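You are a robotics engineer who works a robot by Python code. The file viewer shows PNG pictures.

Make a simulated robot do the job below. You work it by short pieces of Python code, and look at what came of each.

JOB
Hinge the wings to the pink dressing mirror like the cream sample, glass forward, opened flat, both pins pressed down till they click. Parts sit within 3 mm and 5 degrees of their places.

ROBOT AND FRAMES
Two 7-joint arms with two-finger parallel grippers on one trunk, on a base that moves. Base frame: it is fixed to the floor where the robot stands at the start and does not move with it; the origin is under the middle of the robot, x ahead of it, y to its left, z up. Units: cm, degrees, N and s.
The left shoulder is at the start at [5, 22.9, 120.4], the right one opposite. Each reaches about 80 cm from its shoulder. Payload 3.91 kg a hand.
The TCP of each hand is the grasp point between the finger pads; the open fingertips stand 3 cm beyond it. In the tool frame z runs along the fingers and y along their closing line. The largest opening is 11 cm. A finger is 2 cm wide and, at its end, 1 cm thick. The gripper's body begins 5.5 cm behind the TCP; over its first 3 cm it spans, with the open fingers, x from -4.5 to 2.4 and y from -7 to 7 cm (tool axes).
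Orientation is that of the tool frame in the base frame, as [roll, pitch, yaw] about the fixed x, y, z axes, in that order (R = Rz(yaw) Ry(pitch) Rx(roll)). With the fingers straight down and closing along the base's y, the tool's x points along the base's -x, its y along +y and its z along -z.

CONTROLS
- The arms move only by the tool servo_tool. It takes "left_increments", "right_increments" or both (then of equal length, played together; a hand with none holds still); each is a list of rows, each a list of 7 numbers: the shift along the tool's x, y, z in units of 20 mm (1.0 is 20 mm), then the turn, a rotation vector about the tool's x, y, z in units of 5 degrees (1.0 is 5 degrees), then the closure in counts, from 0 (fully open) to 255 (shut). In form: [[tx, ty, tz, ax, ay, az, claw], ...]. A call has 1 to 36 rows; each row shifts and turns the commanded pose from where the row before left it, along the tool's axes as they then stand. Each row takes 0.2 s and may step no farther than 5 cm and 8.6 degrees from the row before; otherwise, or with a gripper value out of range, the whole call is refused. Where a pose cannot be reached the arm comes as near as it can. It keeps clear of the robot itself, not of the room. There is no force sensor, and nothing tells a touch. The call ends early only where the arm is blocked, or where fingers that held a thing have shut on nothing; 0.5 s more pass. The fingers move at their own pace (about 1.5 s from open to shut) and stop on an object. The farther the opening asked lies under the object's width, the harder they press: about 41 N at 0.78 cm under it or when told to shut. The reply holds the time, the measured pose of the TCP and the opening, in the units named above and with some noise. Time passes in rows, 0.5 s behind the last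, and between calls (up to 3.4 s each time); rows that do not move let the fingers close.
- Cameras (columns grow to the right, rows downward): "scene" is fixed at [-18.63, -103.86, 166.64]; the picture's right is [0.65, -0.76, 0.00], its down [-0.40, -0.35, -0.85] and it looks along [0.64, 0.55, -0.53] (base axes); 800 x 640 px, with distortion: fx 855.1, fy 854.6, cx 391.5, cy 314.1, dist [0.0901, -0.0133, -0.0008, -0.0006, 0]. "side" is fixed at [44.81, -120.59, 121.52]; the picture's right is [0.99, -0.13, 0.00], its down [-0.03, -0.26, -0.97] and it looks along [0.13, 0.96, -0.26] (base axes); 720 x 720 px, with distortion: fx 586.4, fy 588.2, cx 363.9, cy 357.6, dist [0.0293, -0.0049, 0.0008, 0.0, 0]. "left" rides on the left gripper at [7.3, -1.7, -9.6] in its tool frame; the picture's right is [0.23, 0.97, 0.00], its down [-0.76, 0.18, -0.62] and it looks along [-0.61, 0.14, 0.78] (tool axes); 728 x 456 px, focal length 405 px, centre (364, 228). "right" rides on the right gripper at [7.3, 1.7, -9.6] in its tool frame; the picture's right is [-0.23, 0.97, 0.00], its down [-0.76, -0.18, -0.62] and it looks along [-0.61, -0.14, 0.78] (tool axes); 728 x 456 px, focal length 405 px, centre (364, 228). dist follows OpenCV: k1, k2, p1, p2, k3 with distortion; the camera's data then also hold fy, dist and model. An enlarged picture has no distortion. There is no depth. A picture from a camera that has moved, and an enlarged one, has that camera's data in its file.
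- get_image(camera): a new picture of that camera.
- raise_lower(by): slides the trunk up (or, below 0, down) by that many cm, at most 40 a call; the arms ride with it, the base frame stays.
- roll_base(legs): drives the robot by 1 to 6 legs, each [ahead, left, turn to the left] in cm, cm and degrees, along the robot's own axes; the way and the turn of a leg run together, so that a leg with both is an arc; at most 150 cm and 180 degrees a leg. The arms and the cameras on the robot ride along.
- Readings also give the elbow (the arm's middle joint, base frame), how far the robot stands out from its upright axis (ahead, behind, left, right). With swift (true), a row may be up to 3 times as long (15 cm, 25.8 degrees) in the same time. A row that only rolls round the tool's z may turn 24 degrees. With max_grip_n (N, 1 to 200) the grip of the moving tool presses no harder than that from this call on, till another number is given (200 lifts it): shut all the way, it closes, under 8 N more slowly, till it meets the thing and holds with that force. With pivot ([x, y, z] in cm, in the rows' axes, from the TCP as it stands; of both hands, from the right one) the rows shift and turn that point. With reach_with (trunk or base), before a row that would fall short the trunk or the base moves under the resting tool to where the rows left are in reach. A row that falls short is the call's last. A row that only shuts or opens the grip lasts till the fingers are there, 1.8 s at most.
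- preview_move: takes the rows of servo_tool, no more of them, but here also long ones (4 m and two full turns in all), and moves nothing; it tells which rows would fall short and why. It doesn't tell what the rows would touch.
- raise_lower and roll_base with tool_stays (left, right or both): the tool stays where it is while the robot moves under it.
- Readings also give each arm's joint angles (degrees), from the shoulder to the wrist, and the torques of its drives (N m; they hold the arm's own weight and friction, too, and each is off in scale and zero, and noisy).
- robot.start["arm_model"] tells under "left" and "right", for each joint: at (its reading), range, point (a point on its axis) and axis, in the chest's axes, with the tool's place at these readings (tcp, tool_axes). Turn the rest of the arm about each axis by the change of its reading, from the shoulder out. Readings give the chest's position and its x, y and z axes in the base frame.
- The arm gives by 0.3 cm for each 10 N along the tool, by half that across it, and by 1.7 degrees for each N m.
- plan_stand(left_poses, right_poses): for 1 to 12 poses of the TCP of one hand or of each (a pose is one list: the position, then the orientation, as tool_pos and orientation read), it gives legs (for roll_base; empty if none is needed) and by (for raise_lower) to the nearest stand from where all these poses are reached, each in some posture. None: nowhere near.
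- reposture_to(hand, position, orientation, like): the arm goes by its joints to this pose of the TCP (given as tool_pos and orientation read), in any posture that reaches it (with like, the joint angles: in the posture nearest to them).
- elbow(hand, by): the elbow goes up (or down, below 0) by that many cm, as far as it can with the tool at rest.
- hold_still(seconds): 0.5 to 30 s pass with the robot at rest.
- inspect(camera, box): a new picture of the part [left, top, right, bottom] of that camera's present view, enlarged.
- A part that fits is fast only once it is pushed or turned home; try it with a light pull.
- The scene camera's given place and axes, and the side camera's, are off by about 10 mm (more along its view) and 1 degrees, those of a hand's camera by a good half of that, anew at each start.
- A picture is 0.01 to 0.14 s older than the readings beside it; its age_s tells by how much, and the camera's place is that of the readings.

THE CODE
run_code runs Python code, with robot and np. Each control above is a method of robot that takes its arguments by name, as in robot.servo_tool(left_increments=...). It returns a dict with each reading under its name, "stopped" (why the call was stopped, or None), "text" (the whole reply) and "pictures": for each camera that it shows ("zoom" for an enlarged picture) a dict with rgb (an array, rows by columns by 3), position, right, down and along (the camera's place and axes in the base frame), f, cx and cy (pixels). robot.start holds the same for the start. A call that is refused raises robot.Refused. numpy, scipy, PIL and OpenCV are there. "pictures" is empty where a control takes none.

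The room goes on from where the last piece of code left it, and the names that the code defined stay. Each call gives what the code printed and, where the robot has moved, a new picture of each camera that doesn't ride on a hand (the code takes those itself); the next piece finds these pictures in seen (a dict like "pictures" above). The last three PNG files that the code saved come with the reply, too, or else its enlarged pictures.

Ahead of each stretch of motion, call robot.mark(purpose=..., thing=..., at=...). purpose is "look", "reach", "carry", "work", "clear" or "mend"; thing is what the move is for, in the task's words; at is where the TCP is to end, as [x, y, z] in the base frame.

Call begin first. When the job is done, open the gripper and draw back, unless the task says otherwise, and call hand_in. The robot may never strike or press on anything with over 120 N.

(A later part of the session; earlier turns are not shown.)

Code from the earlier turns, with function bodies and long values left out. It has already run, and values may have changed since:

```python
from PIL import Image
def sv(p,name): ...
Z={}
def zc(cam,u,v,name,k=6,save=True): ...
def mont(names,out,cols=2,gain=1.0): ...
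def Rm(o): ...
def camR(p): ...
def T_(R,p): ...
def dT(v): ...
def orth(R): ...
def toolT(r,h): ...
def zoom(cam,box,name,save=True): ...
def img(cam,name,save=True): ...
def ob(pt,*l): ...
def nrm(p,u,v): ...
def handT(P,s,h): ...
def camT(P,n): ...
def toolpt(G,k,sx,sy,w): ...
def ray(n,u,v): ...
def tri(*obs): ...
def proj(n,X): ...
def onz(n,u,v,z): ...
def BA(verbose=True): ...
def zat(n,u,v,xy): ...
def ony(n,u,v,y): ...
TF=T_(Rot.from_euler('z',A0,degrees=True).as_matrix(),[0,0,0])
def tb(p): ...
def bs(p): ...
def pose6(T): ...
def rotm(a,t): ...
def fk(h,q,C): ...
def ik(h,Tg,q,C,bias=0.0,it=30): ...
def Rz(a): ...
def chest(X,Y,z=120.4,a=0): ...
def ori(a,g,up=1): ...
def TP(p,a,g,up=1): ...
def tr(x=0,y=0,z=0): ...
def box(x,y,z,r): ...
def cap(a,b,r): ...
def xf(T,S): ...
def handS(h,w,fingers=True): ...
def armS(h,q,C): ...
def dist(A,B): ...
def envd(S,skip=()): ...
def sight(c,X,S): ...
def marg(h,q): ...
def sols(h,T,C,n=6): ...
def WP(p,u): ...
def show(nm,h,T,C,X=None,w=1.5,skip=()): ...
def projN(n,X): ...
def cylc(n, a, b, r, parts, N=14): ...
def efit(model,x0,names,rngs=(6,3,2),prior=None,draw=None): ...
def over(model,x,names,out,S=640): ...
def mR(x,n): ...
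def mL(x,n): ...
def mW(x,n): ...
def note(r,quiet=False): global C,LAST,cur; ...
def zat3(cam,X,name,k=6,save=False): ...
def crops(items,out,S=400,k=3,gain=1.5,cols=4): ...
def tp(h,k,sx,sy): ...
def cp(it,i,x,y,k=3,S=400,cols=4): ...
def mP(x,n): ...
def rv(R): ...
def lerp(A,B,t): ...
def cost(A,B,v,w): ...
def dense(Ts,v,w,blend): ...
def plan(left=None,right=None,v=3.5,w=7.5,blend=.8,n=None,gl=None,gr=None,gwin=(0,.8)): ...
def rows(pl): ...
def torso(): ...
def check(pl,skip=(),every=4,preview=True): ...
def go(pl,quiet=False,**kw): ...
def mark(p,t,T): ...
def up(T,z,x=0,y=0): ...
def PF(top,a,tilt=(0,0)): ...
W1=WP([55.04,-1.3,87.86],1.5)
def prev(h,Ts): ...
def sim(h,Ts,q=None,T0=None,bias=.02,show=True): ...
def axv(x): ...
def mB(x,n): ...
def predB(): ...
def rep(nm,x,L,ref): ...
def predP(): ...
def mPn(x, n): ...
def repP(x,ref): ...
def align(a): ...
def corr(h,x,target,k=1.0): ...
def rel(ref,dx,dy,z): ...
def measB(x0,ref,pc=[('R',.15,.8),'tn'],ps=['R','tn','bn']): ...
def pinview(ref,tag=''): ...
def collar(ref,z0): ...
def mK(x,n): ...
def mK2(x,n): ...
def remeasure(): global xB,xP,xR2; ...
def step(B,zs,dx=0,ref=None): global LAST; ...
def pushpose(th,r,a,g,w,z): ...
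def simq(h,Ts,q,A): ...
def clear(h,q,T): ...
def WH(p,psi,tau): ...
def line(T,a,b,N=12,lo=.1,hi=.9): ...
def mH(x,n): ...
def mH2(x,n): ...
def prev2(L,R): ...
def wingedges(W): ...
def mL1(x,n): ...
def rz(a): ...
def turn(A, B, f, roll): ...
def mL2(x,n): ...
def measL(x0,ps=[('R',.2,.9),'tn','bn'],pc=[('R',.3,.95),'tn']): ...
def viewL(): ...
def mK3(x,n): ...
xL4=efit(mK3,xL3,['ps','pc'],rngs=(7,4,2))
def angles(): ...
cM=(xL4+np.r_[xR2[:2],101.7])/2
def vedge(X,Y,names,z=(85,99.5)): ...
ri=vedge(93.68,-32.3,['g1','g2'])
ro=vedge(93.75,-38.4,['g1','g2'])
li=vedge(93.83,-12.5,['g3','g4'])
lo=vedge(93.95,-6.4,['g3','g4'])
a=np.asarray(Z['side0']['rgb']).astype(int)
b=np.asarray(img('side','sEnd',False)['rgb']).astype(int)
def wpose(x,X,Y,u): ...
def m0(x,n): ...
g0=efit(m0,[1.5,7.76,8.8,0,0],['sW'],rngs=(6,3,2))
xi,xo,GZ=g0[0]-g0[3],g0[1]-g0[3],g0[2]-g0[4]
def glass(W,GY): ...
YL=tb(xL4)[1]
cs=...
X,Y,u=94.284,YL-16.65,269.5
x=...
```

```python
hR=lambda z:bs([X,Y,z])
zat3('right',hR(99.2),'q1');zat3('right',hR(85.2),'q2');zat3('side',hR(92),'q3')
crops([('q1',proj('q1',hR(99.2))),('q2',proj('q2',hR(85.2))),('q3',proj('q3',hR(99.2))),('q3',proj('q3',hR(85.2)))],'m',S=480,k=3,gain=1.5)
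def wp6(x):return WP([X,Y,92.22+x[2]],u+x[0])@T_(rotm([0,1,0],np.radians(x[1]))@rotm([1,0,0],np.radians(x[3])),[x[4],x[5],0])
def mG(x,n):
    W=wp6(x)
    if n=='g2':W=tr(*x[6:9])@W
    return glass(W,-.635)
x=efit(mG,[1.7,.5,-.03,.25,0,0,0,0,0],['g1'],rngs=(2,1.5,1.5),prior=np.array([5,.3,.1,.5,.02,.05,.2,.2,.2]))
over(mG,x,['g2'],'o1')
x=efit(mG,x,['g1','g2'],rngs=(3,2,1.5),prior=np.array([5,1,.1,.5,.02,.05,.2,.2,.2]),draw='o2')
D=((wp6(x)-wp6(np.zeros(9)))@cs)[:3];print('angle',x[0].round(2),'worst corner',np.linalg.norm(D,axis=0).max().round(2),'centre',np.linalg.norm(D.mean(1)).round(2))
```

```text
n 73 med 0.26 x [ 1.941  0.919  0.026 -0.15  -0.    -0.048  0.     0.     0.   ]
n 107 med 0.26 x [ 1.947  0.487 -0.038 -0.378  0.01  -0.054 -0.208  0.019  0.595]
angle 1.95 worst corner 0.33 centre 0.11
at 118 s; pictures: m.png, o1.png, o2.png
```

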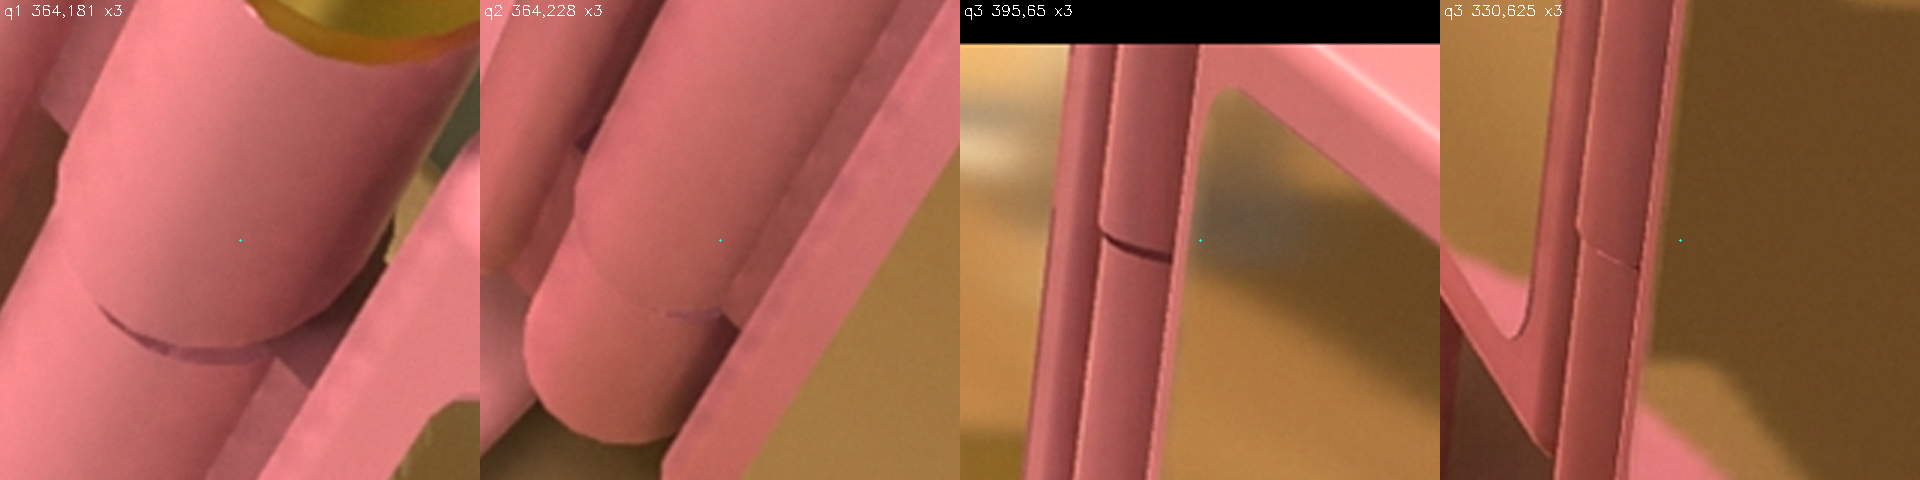

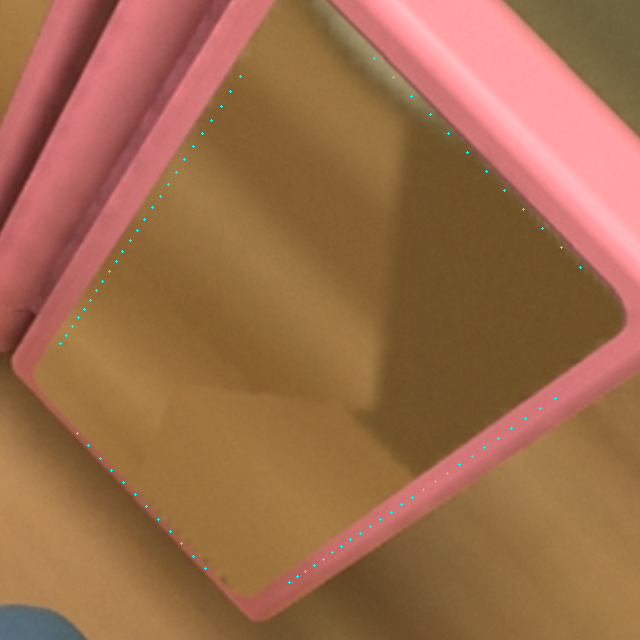

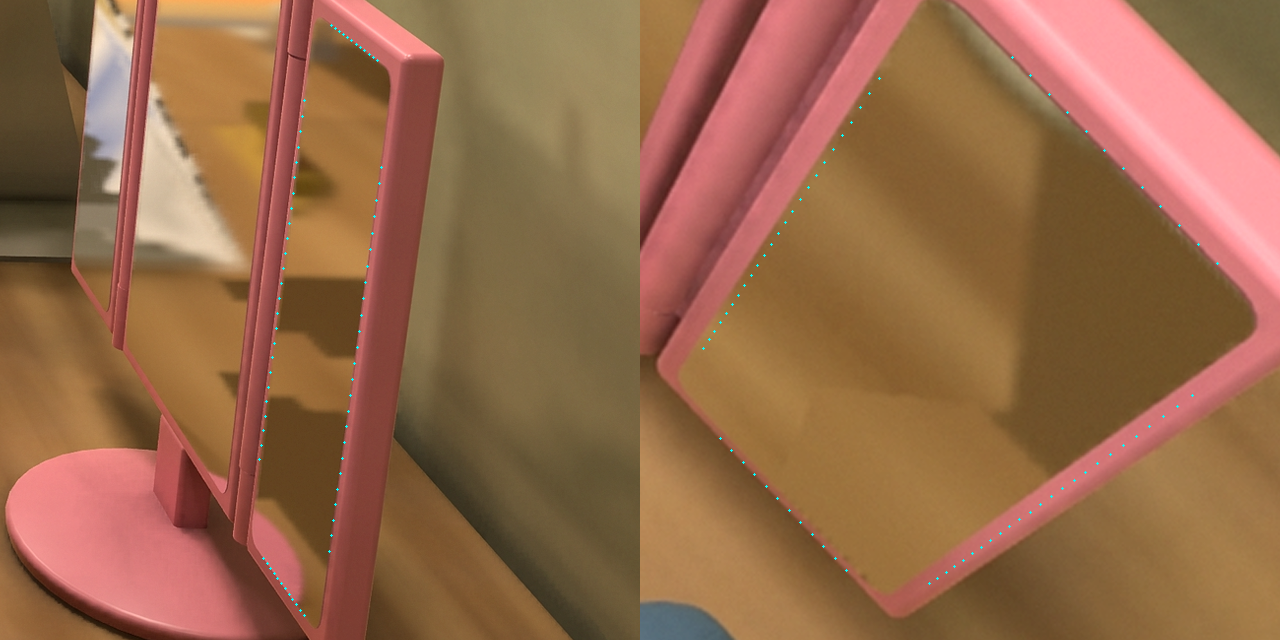

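```python
def wingR():
    zat3('side',bs([94.3,-35,90]),'g1',k=5)
    f=lambda x,n:[line(wp6([x[0],.45,-.05,-.25,0,0]),[xo,-.635,-7.5],[xo,-.635,3],N=30)]
    zat3('side',hR(84),'kl')
    kx=efit(lambda x,n:cylc(n,bs([x[0],Y,82.72]),bs([x[0],Y,85.18]),.7,['L']),[X],['kl'],rngs=(3,2))[0]
    best=[efit(f,[a],['g1'],rngs=(4,2))[0] for a in(0.2,1.4)];print('angle',best,'knuckle X',kx)
    over(f,[best[0]],['g1'],'o1')
wingR()
tT=TP([94.35,-37.6,101.6],89.5,50,1)
pl=plan(right=[up(tT,8,-2,0),up(tT,4),tT],gr=3.6,blend=.5)
pl['right']+=[(up(tT,0,-d),3.6) for d in(.45,.85,1.08,1.2,1.27)]
check(pl,every=3)
```

```text
n 14 med 0.02 x [94.224]
n 1 med 0.0 x [0.433]
n 30 med 0.21 x [1.551]
angle [np.float64(0.4331561455063739), np.float64(1.550826351115326)] knuckle X 94.22371747648907
0 right [ 81.  66. -64. 116. -77.  69. -12.] ('sample', 13.5) hh 33.4
3 right [ 78.  54. -67.  91. -71.  73. -41.] ('sample', 10.2) hh 34.5
6 right [ 78.  35. -70.  53. -68.  83. -73.] ('wingR', 4.1) hh 34.8
9 right [ 74.  28. -71.  40. -68.  80. -84.] ('wingR', 1.1) hh 34.8
12 right [ 73.  32. -72.  47. -67.  78. -81.] ('wingR', 0.2) hh 34.8
14 right [ 73.  32. -72.  48. -67.  78. -80.] ('wingR', 0.0) hh 34.8
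15 rows {('left', 'sign'): (15.1, 0), ('left', 'torso'): (27.9, 14), ('left', 'marg'): (35.8, 0), ('left', '-ik'): (-0.0, 14), ('right', 'sample'): (10.2, 3), ('right', 'torso'): (22.5, 0), ('right', 'marg'): (28.1, 0), ('right', '-ik'): (-0.0, 14), 'hh': (33.4, 0), ('right', 'pinR'): (8.6, 4), ('right', 'wingR'): (0.0, 14)}
every row is in reach
at 118 s; pictures: scene, side, o1.png
```

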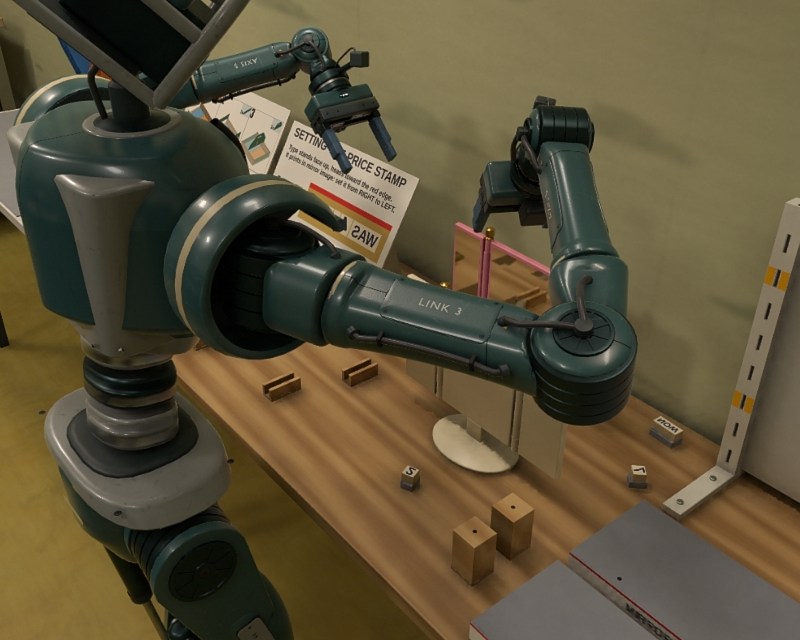

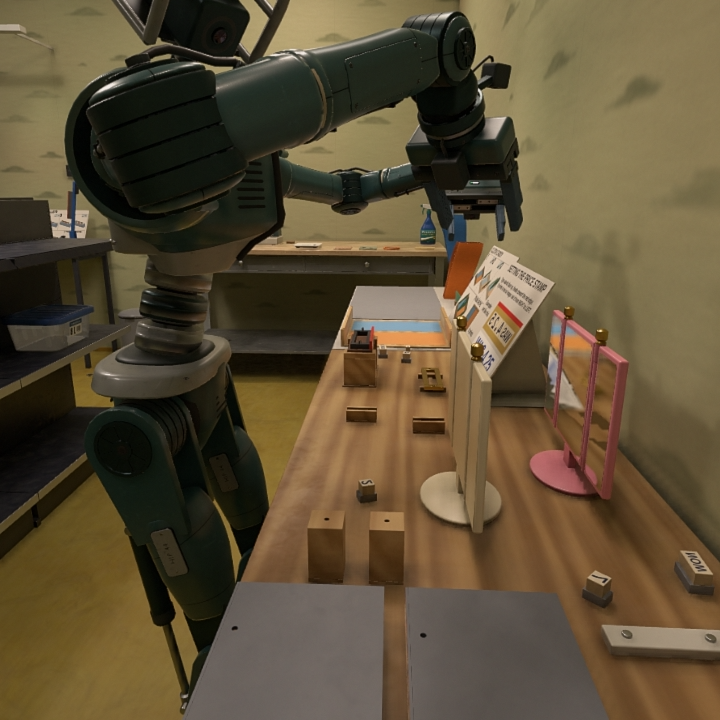

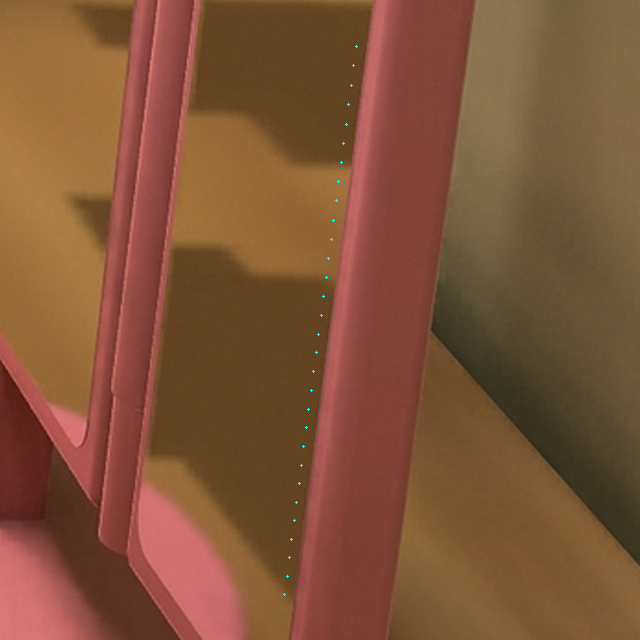

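```python
mark('work','first wing, opened flat',pl['right'][-1][0])
go(pl)
def wingR():
    zat3('side',bs([94.3,-35,90]),'g1',k=5);zat3('side',hR(84),'kl')
    global X,u
    X=efit(lambda x,n:cylc(n,bs([x[0],Y,82.72]),bs([x[0],Y,85.18]),.7,['L']),[X],['kl'],rngs=(3,2))[0];u=270-np.degrees(np.arctan2(94.43-X,16.65))
    f=lambda x,n:[line(wp6([x[0],.45,-.05,-.25,0,0]),[xo,-.635,-7.5],[xo,-.635,3],N=30)]
    best=[efit(f,[a],['g1'],rngs=(5,2),prior=np.array([50]))[0] for a in(0.2,1.2)];print('angle',best,'knuckle X',X)
    over(f,[best[0]],['g1'],'o1')
wingR();zat3('side',bs([94.3,-38,101]),'z1',save=True)
```

```text
t 121.4 chest [ 31.77 -18.08 125.81] [28.27, -23.67, -9.9]
left [ 80.61   3.11 115.77] a,g [-90.4  42.4] w 7.99 q [74.3, 56.3, -62.7, 90.1, -58.1, 79.0, -59.8] elb [ 55.  30. 121.] tq [12.53, 2.41, 6.85, 1.52, 0.57, -0.3, 0.11]
right [ 93.22 -37.56 101.5 ] a,g [90.1 50.1] w 3.59 q [71.5, 31.3, -68.1, 47.3, -70.3, 79.4, -80.0] elb [ 64. -55. 118.] tq [17.83, 1.43, 5.24, 2.41, 0.72, 0.06, 0.08]
["right joints allow a turn about the tool's z of: [260.0, -90.0]"]
left err [ 0.01 -0.05 -0.02] [-0.19 -0.17 -0.16]
right err [ 0.14  0.04 -0.1 ] [-0.1   0.31  0.26]
n 14 med 0.02 x [94.223]
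n 31 med 0.34 x [1.008]
n 31 med 0.5 x [1.013]
angle [np.float64(1.0082016262876934), np.float64(1.0129097177012805)] knuckle X 94.22334947618083
at 121 s; pictures: scene, side, o1.png, z1.png
```

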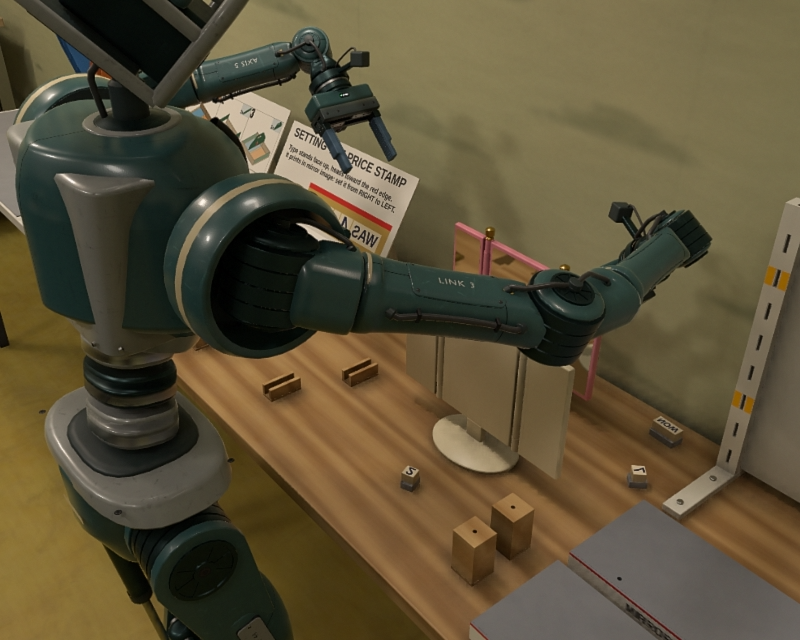

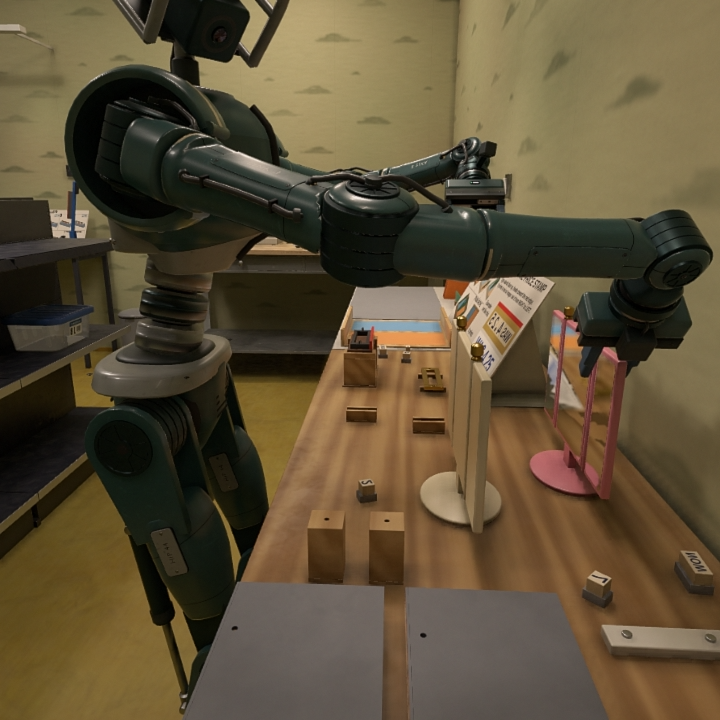

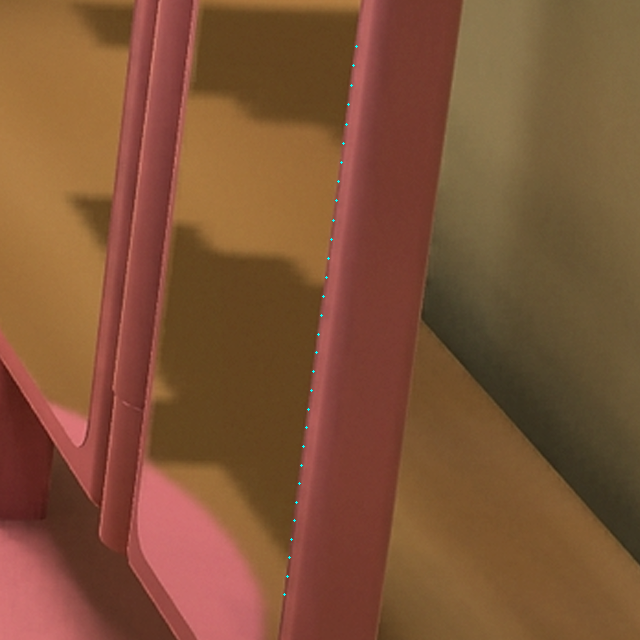

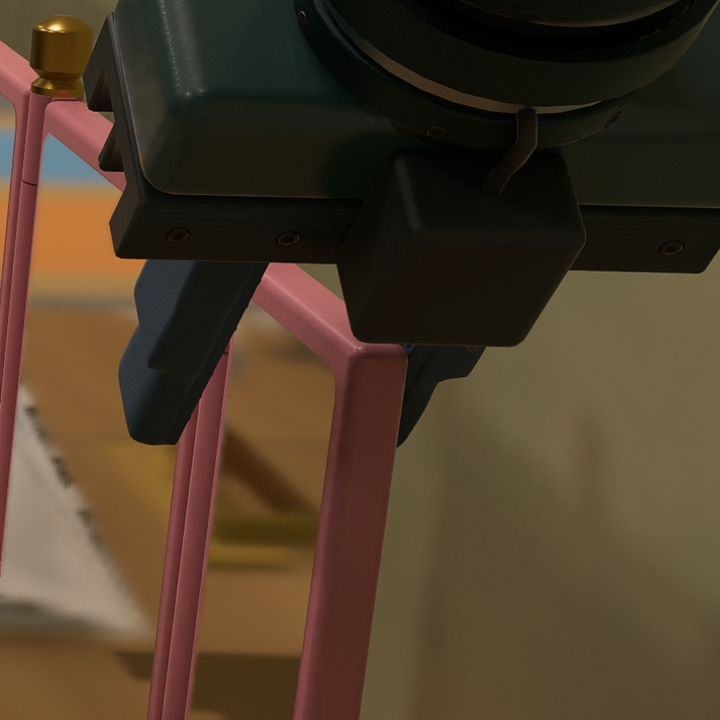

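```python
go({'right':[(up(tT,0,-1.32),3.6),(up(tT,0,-1.37),3.6)]},quiet=True)
wingR()
zat3('side',bs([94.3,-35,90]),'g1',k=5)
a=efit(lambda x,n:[line(wp6([x[0],.45,-.05,-.25,0,0]),[xo,-.635,-7.5],[xo,-.635,3],N=30)],[.2],['g1'],rngs=(6,2),prior=np.array([50]))[0]
if abs(a)<1.1:
    Rend=up(tT,17,-15,-10)
    mark('clear','first wing',Rend)
    pl=plan(right=[up(tT,.4,-.6),up(tT,7,-.4,-1),Rend],gr=9,blend=.5,gwin=(0,.6));print(robot.preview_move(**rows(pl))['text'])
    go(pl);wingR()
    zat3('side',bs([94.4,-10,93]),'g3',k=5.5)
    print('left',efit(lambda x,n:glass(wpose(x,94.429,YL,u-180),x[3]),[0,.4,-.03,.635],['g3'],rngs=(3,2),prior=np.array([5,1,.2,.05])))
    zat3('side',cM-[0,2,9],'fs',k=3.2);zat3('scene',cM-[0,1,7],'fc',k=3.4);mont(['fs','fc'],'m2',gain=1.2)
    zat3('side',bs([94.3,-24,102]),'k1');crops([('k1',proj('k1',bs([94.28,-30.73,102.2]))),('k1',proj('k1',xL4+[0,0,.5]))],'m',S=480,k=3,gain=1.3)
```

```text
["right joints allow a turn about the tool's z of: [260.0, -90.0]"]
left err [ 0.   -0.06 -0.01] [-0.19 -0.17 -0.16]
right err [ 0.04 -0.06 -0.12] [0.   0.31 0.06]
n 14 med 0.03 x [94.224]
n 31 med 0.25 x [-0.693]
n 31 med 0.24 x [0.557]
angle [np.float64(-0.6933372730445443), np.float64(0.5568114563639185)] knuckle X 94.22419645120611
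n 31 med 0.24 x [-0.696]
every row is in reach
t 124.3 chest [ 31.78 -18.1  125.82] [28.27, -23.67, -9.9]
left [ 80.61   3.11 115.78] a,g [-90.4  42.4] w 7.99 q [74.4, 56.3, -62.7, 90.1, -58.1, 79.1, -59.8] elb [ 54.  30. 122.] tq [12.21, 1.97, 6.84, 1.71, 0.61, -0.26, 0.13]
right [ 79.3  -47.52 118.65] a,g [89.5 50.1] w 9.04 q [79.1, 65.5, -61.5, 88.1, -58.9, 90.8, -61.6] elb [ 52. -69. 124.] tq [11.35, 1.32, 6.67, 0.7, 0.65, -0.09, -0.03]
["right joints allow a turn about the tool's z of: [240.0, -110.0]"]
left err [ 0.01 -0.05 -0.01] [-0.19 -0.17 -0.16]
right err [-0.05  0.08  0.05] [-0.1   0.08 -0.14]
n 14 med 0.0 x [94.225]
n 31 med 0.35 x [-0.664]
n 31 med 0.23 x [0.56]
angle [np.float64(-0.6642325006593468), np.float64(0.5598278283444086)] knuckle X 94.22456820114071
n 78 med 0.18 x [0.021 0.604 0.01  0.651]
left [0.02128887 0.6035535  0.00989143 0.65135662]
at 124 s; pictures: scene, side, o1.png, m2.png, m.png
```

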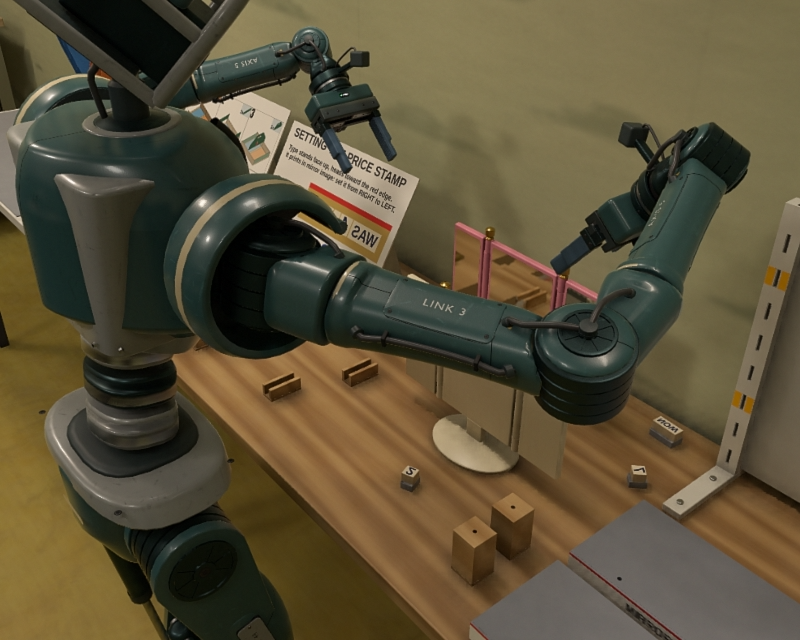

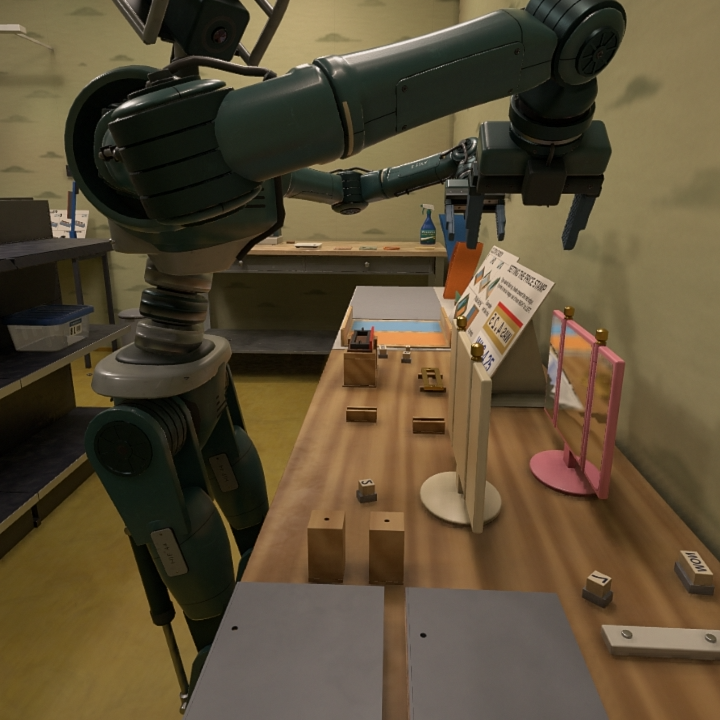

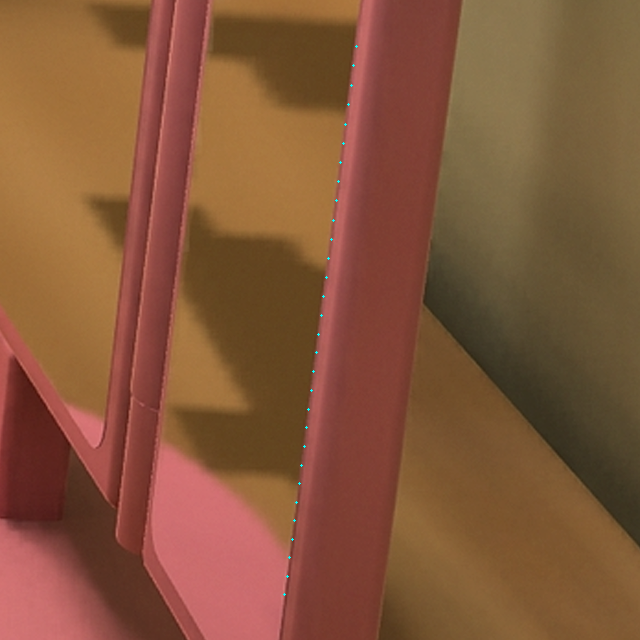

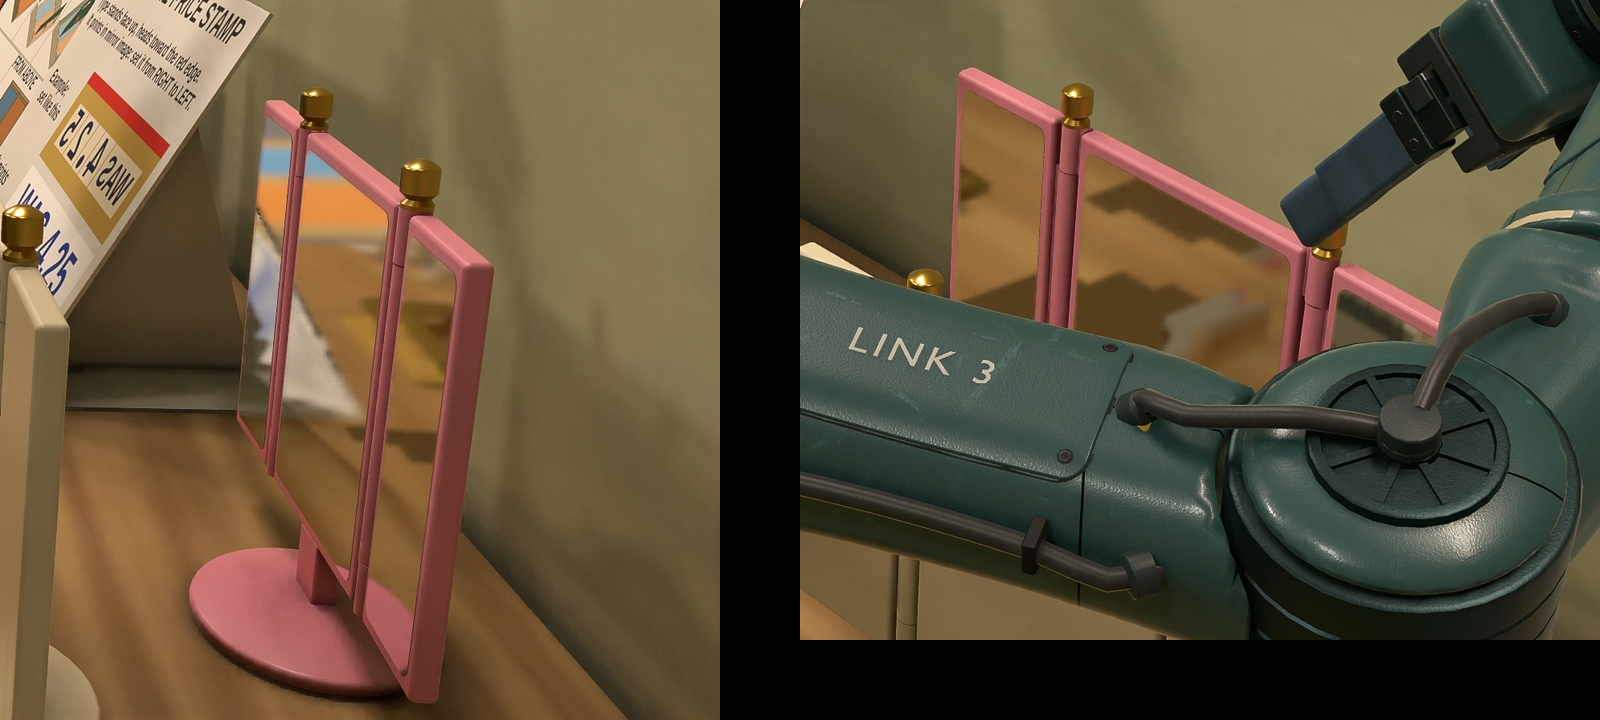

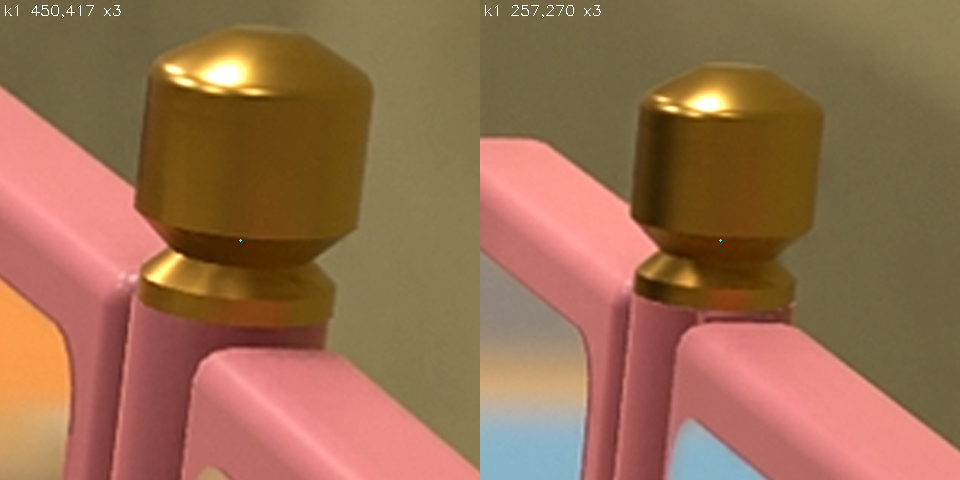

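Request:
hand_in()

```text
Handed in.
```

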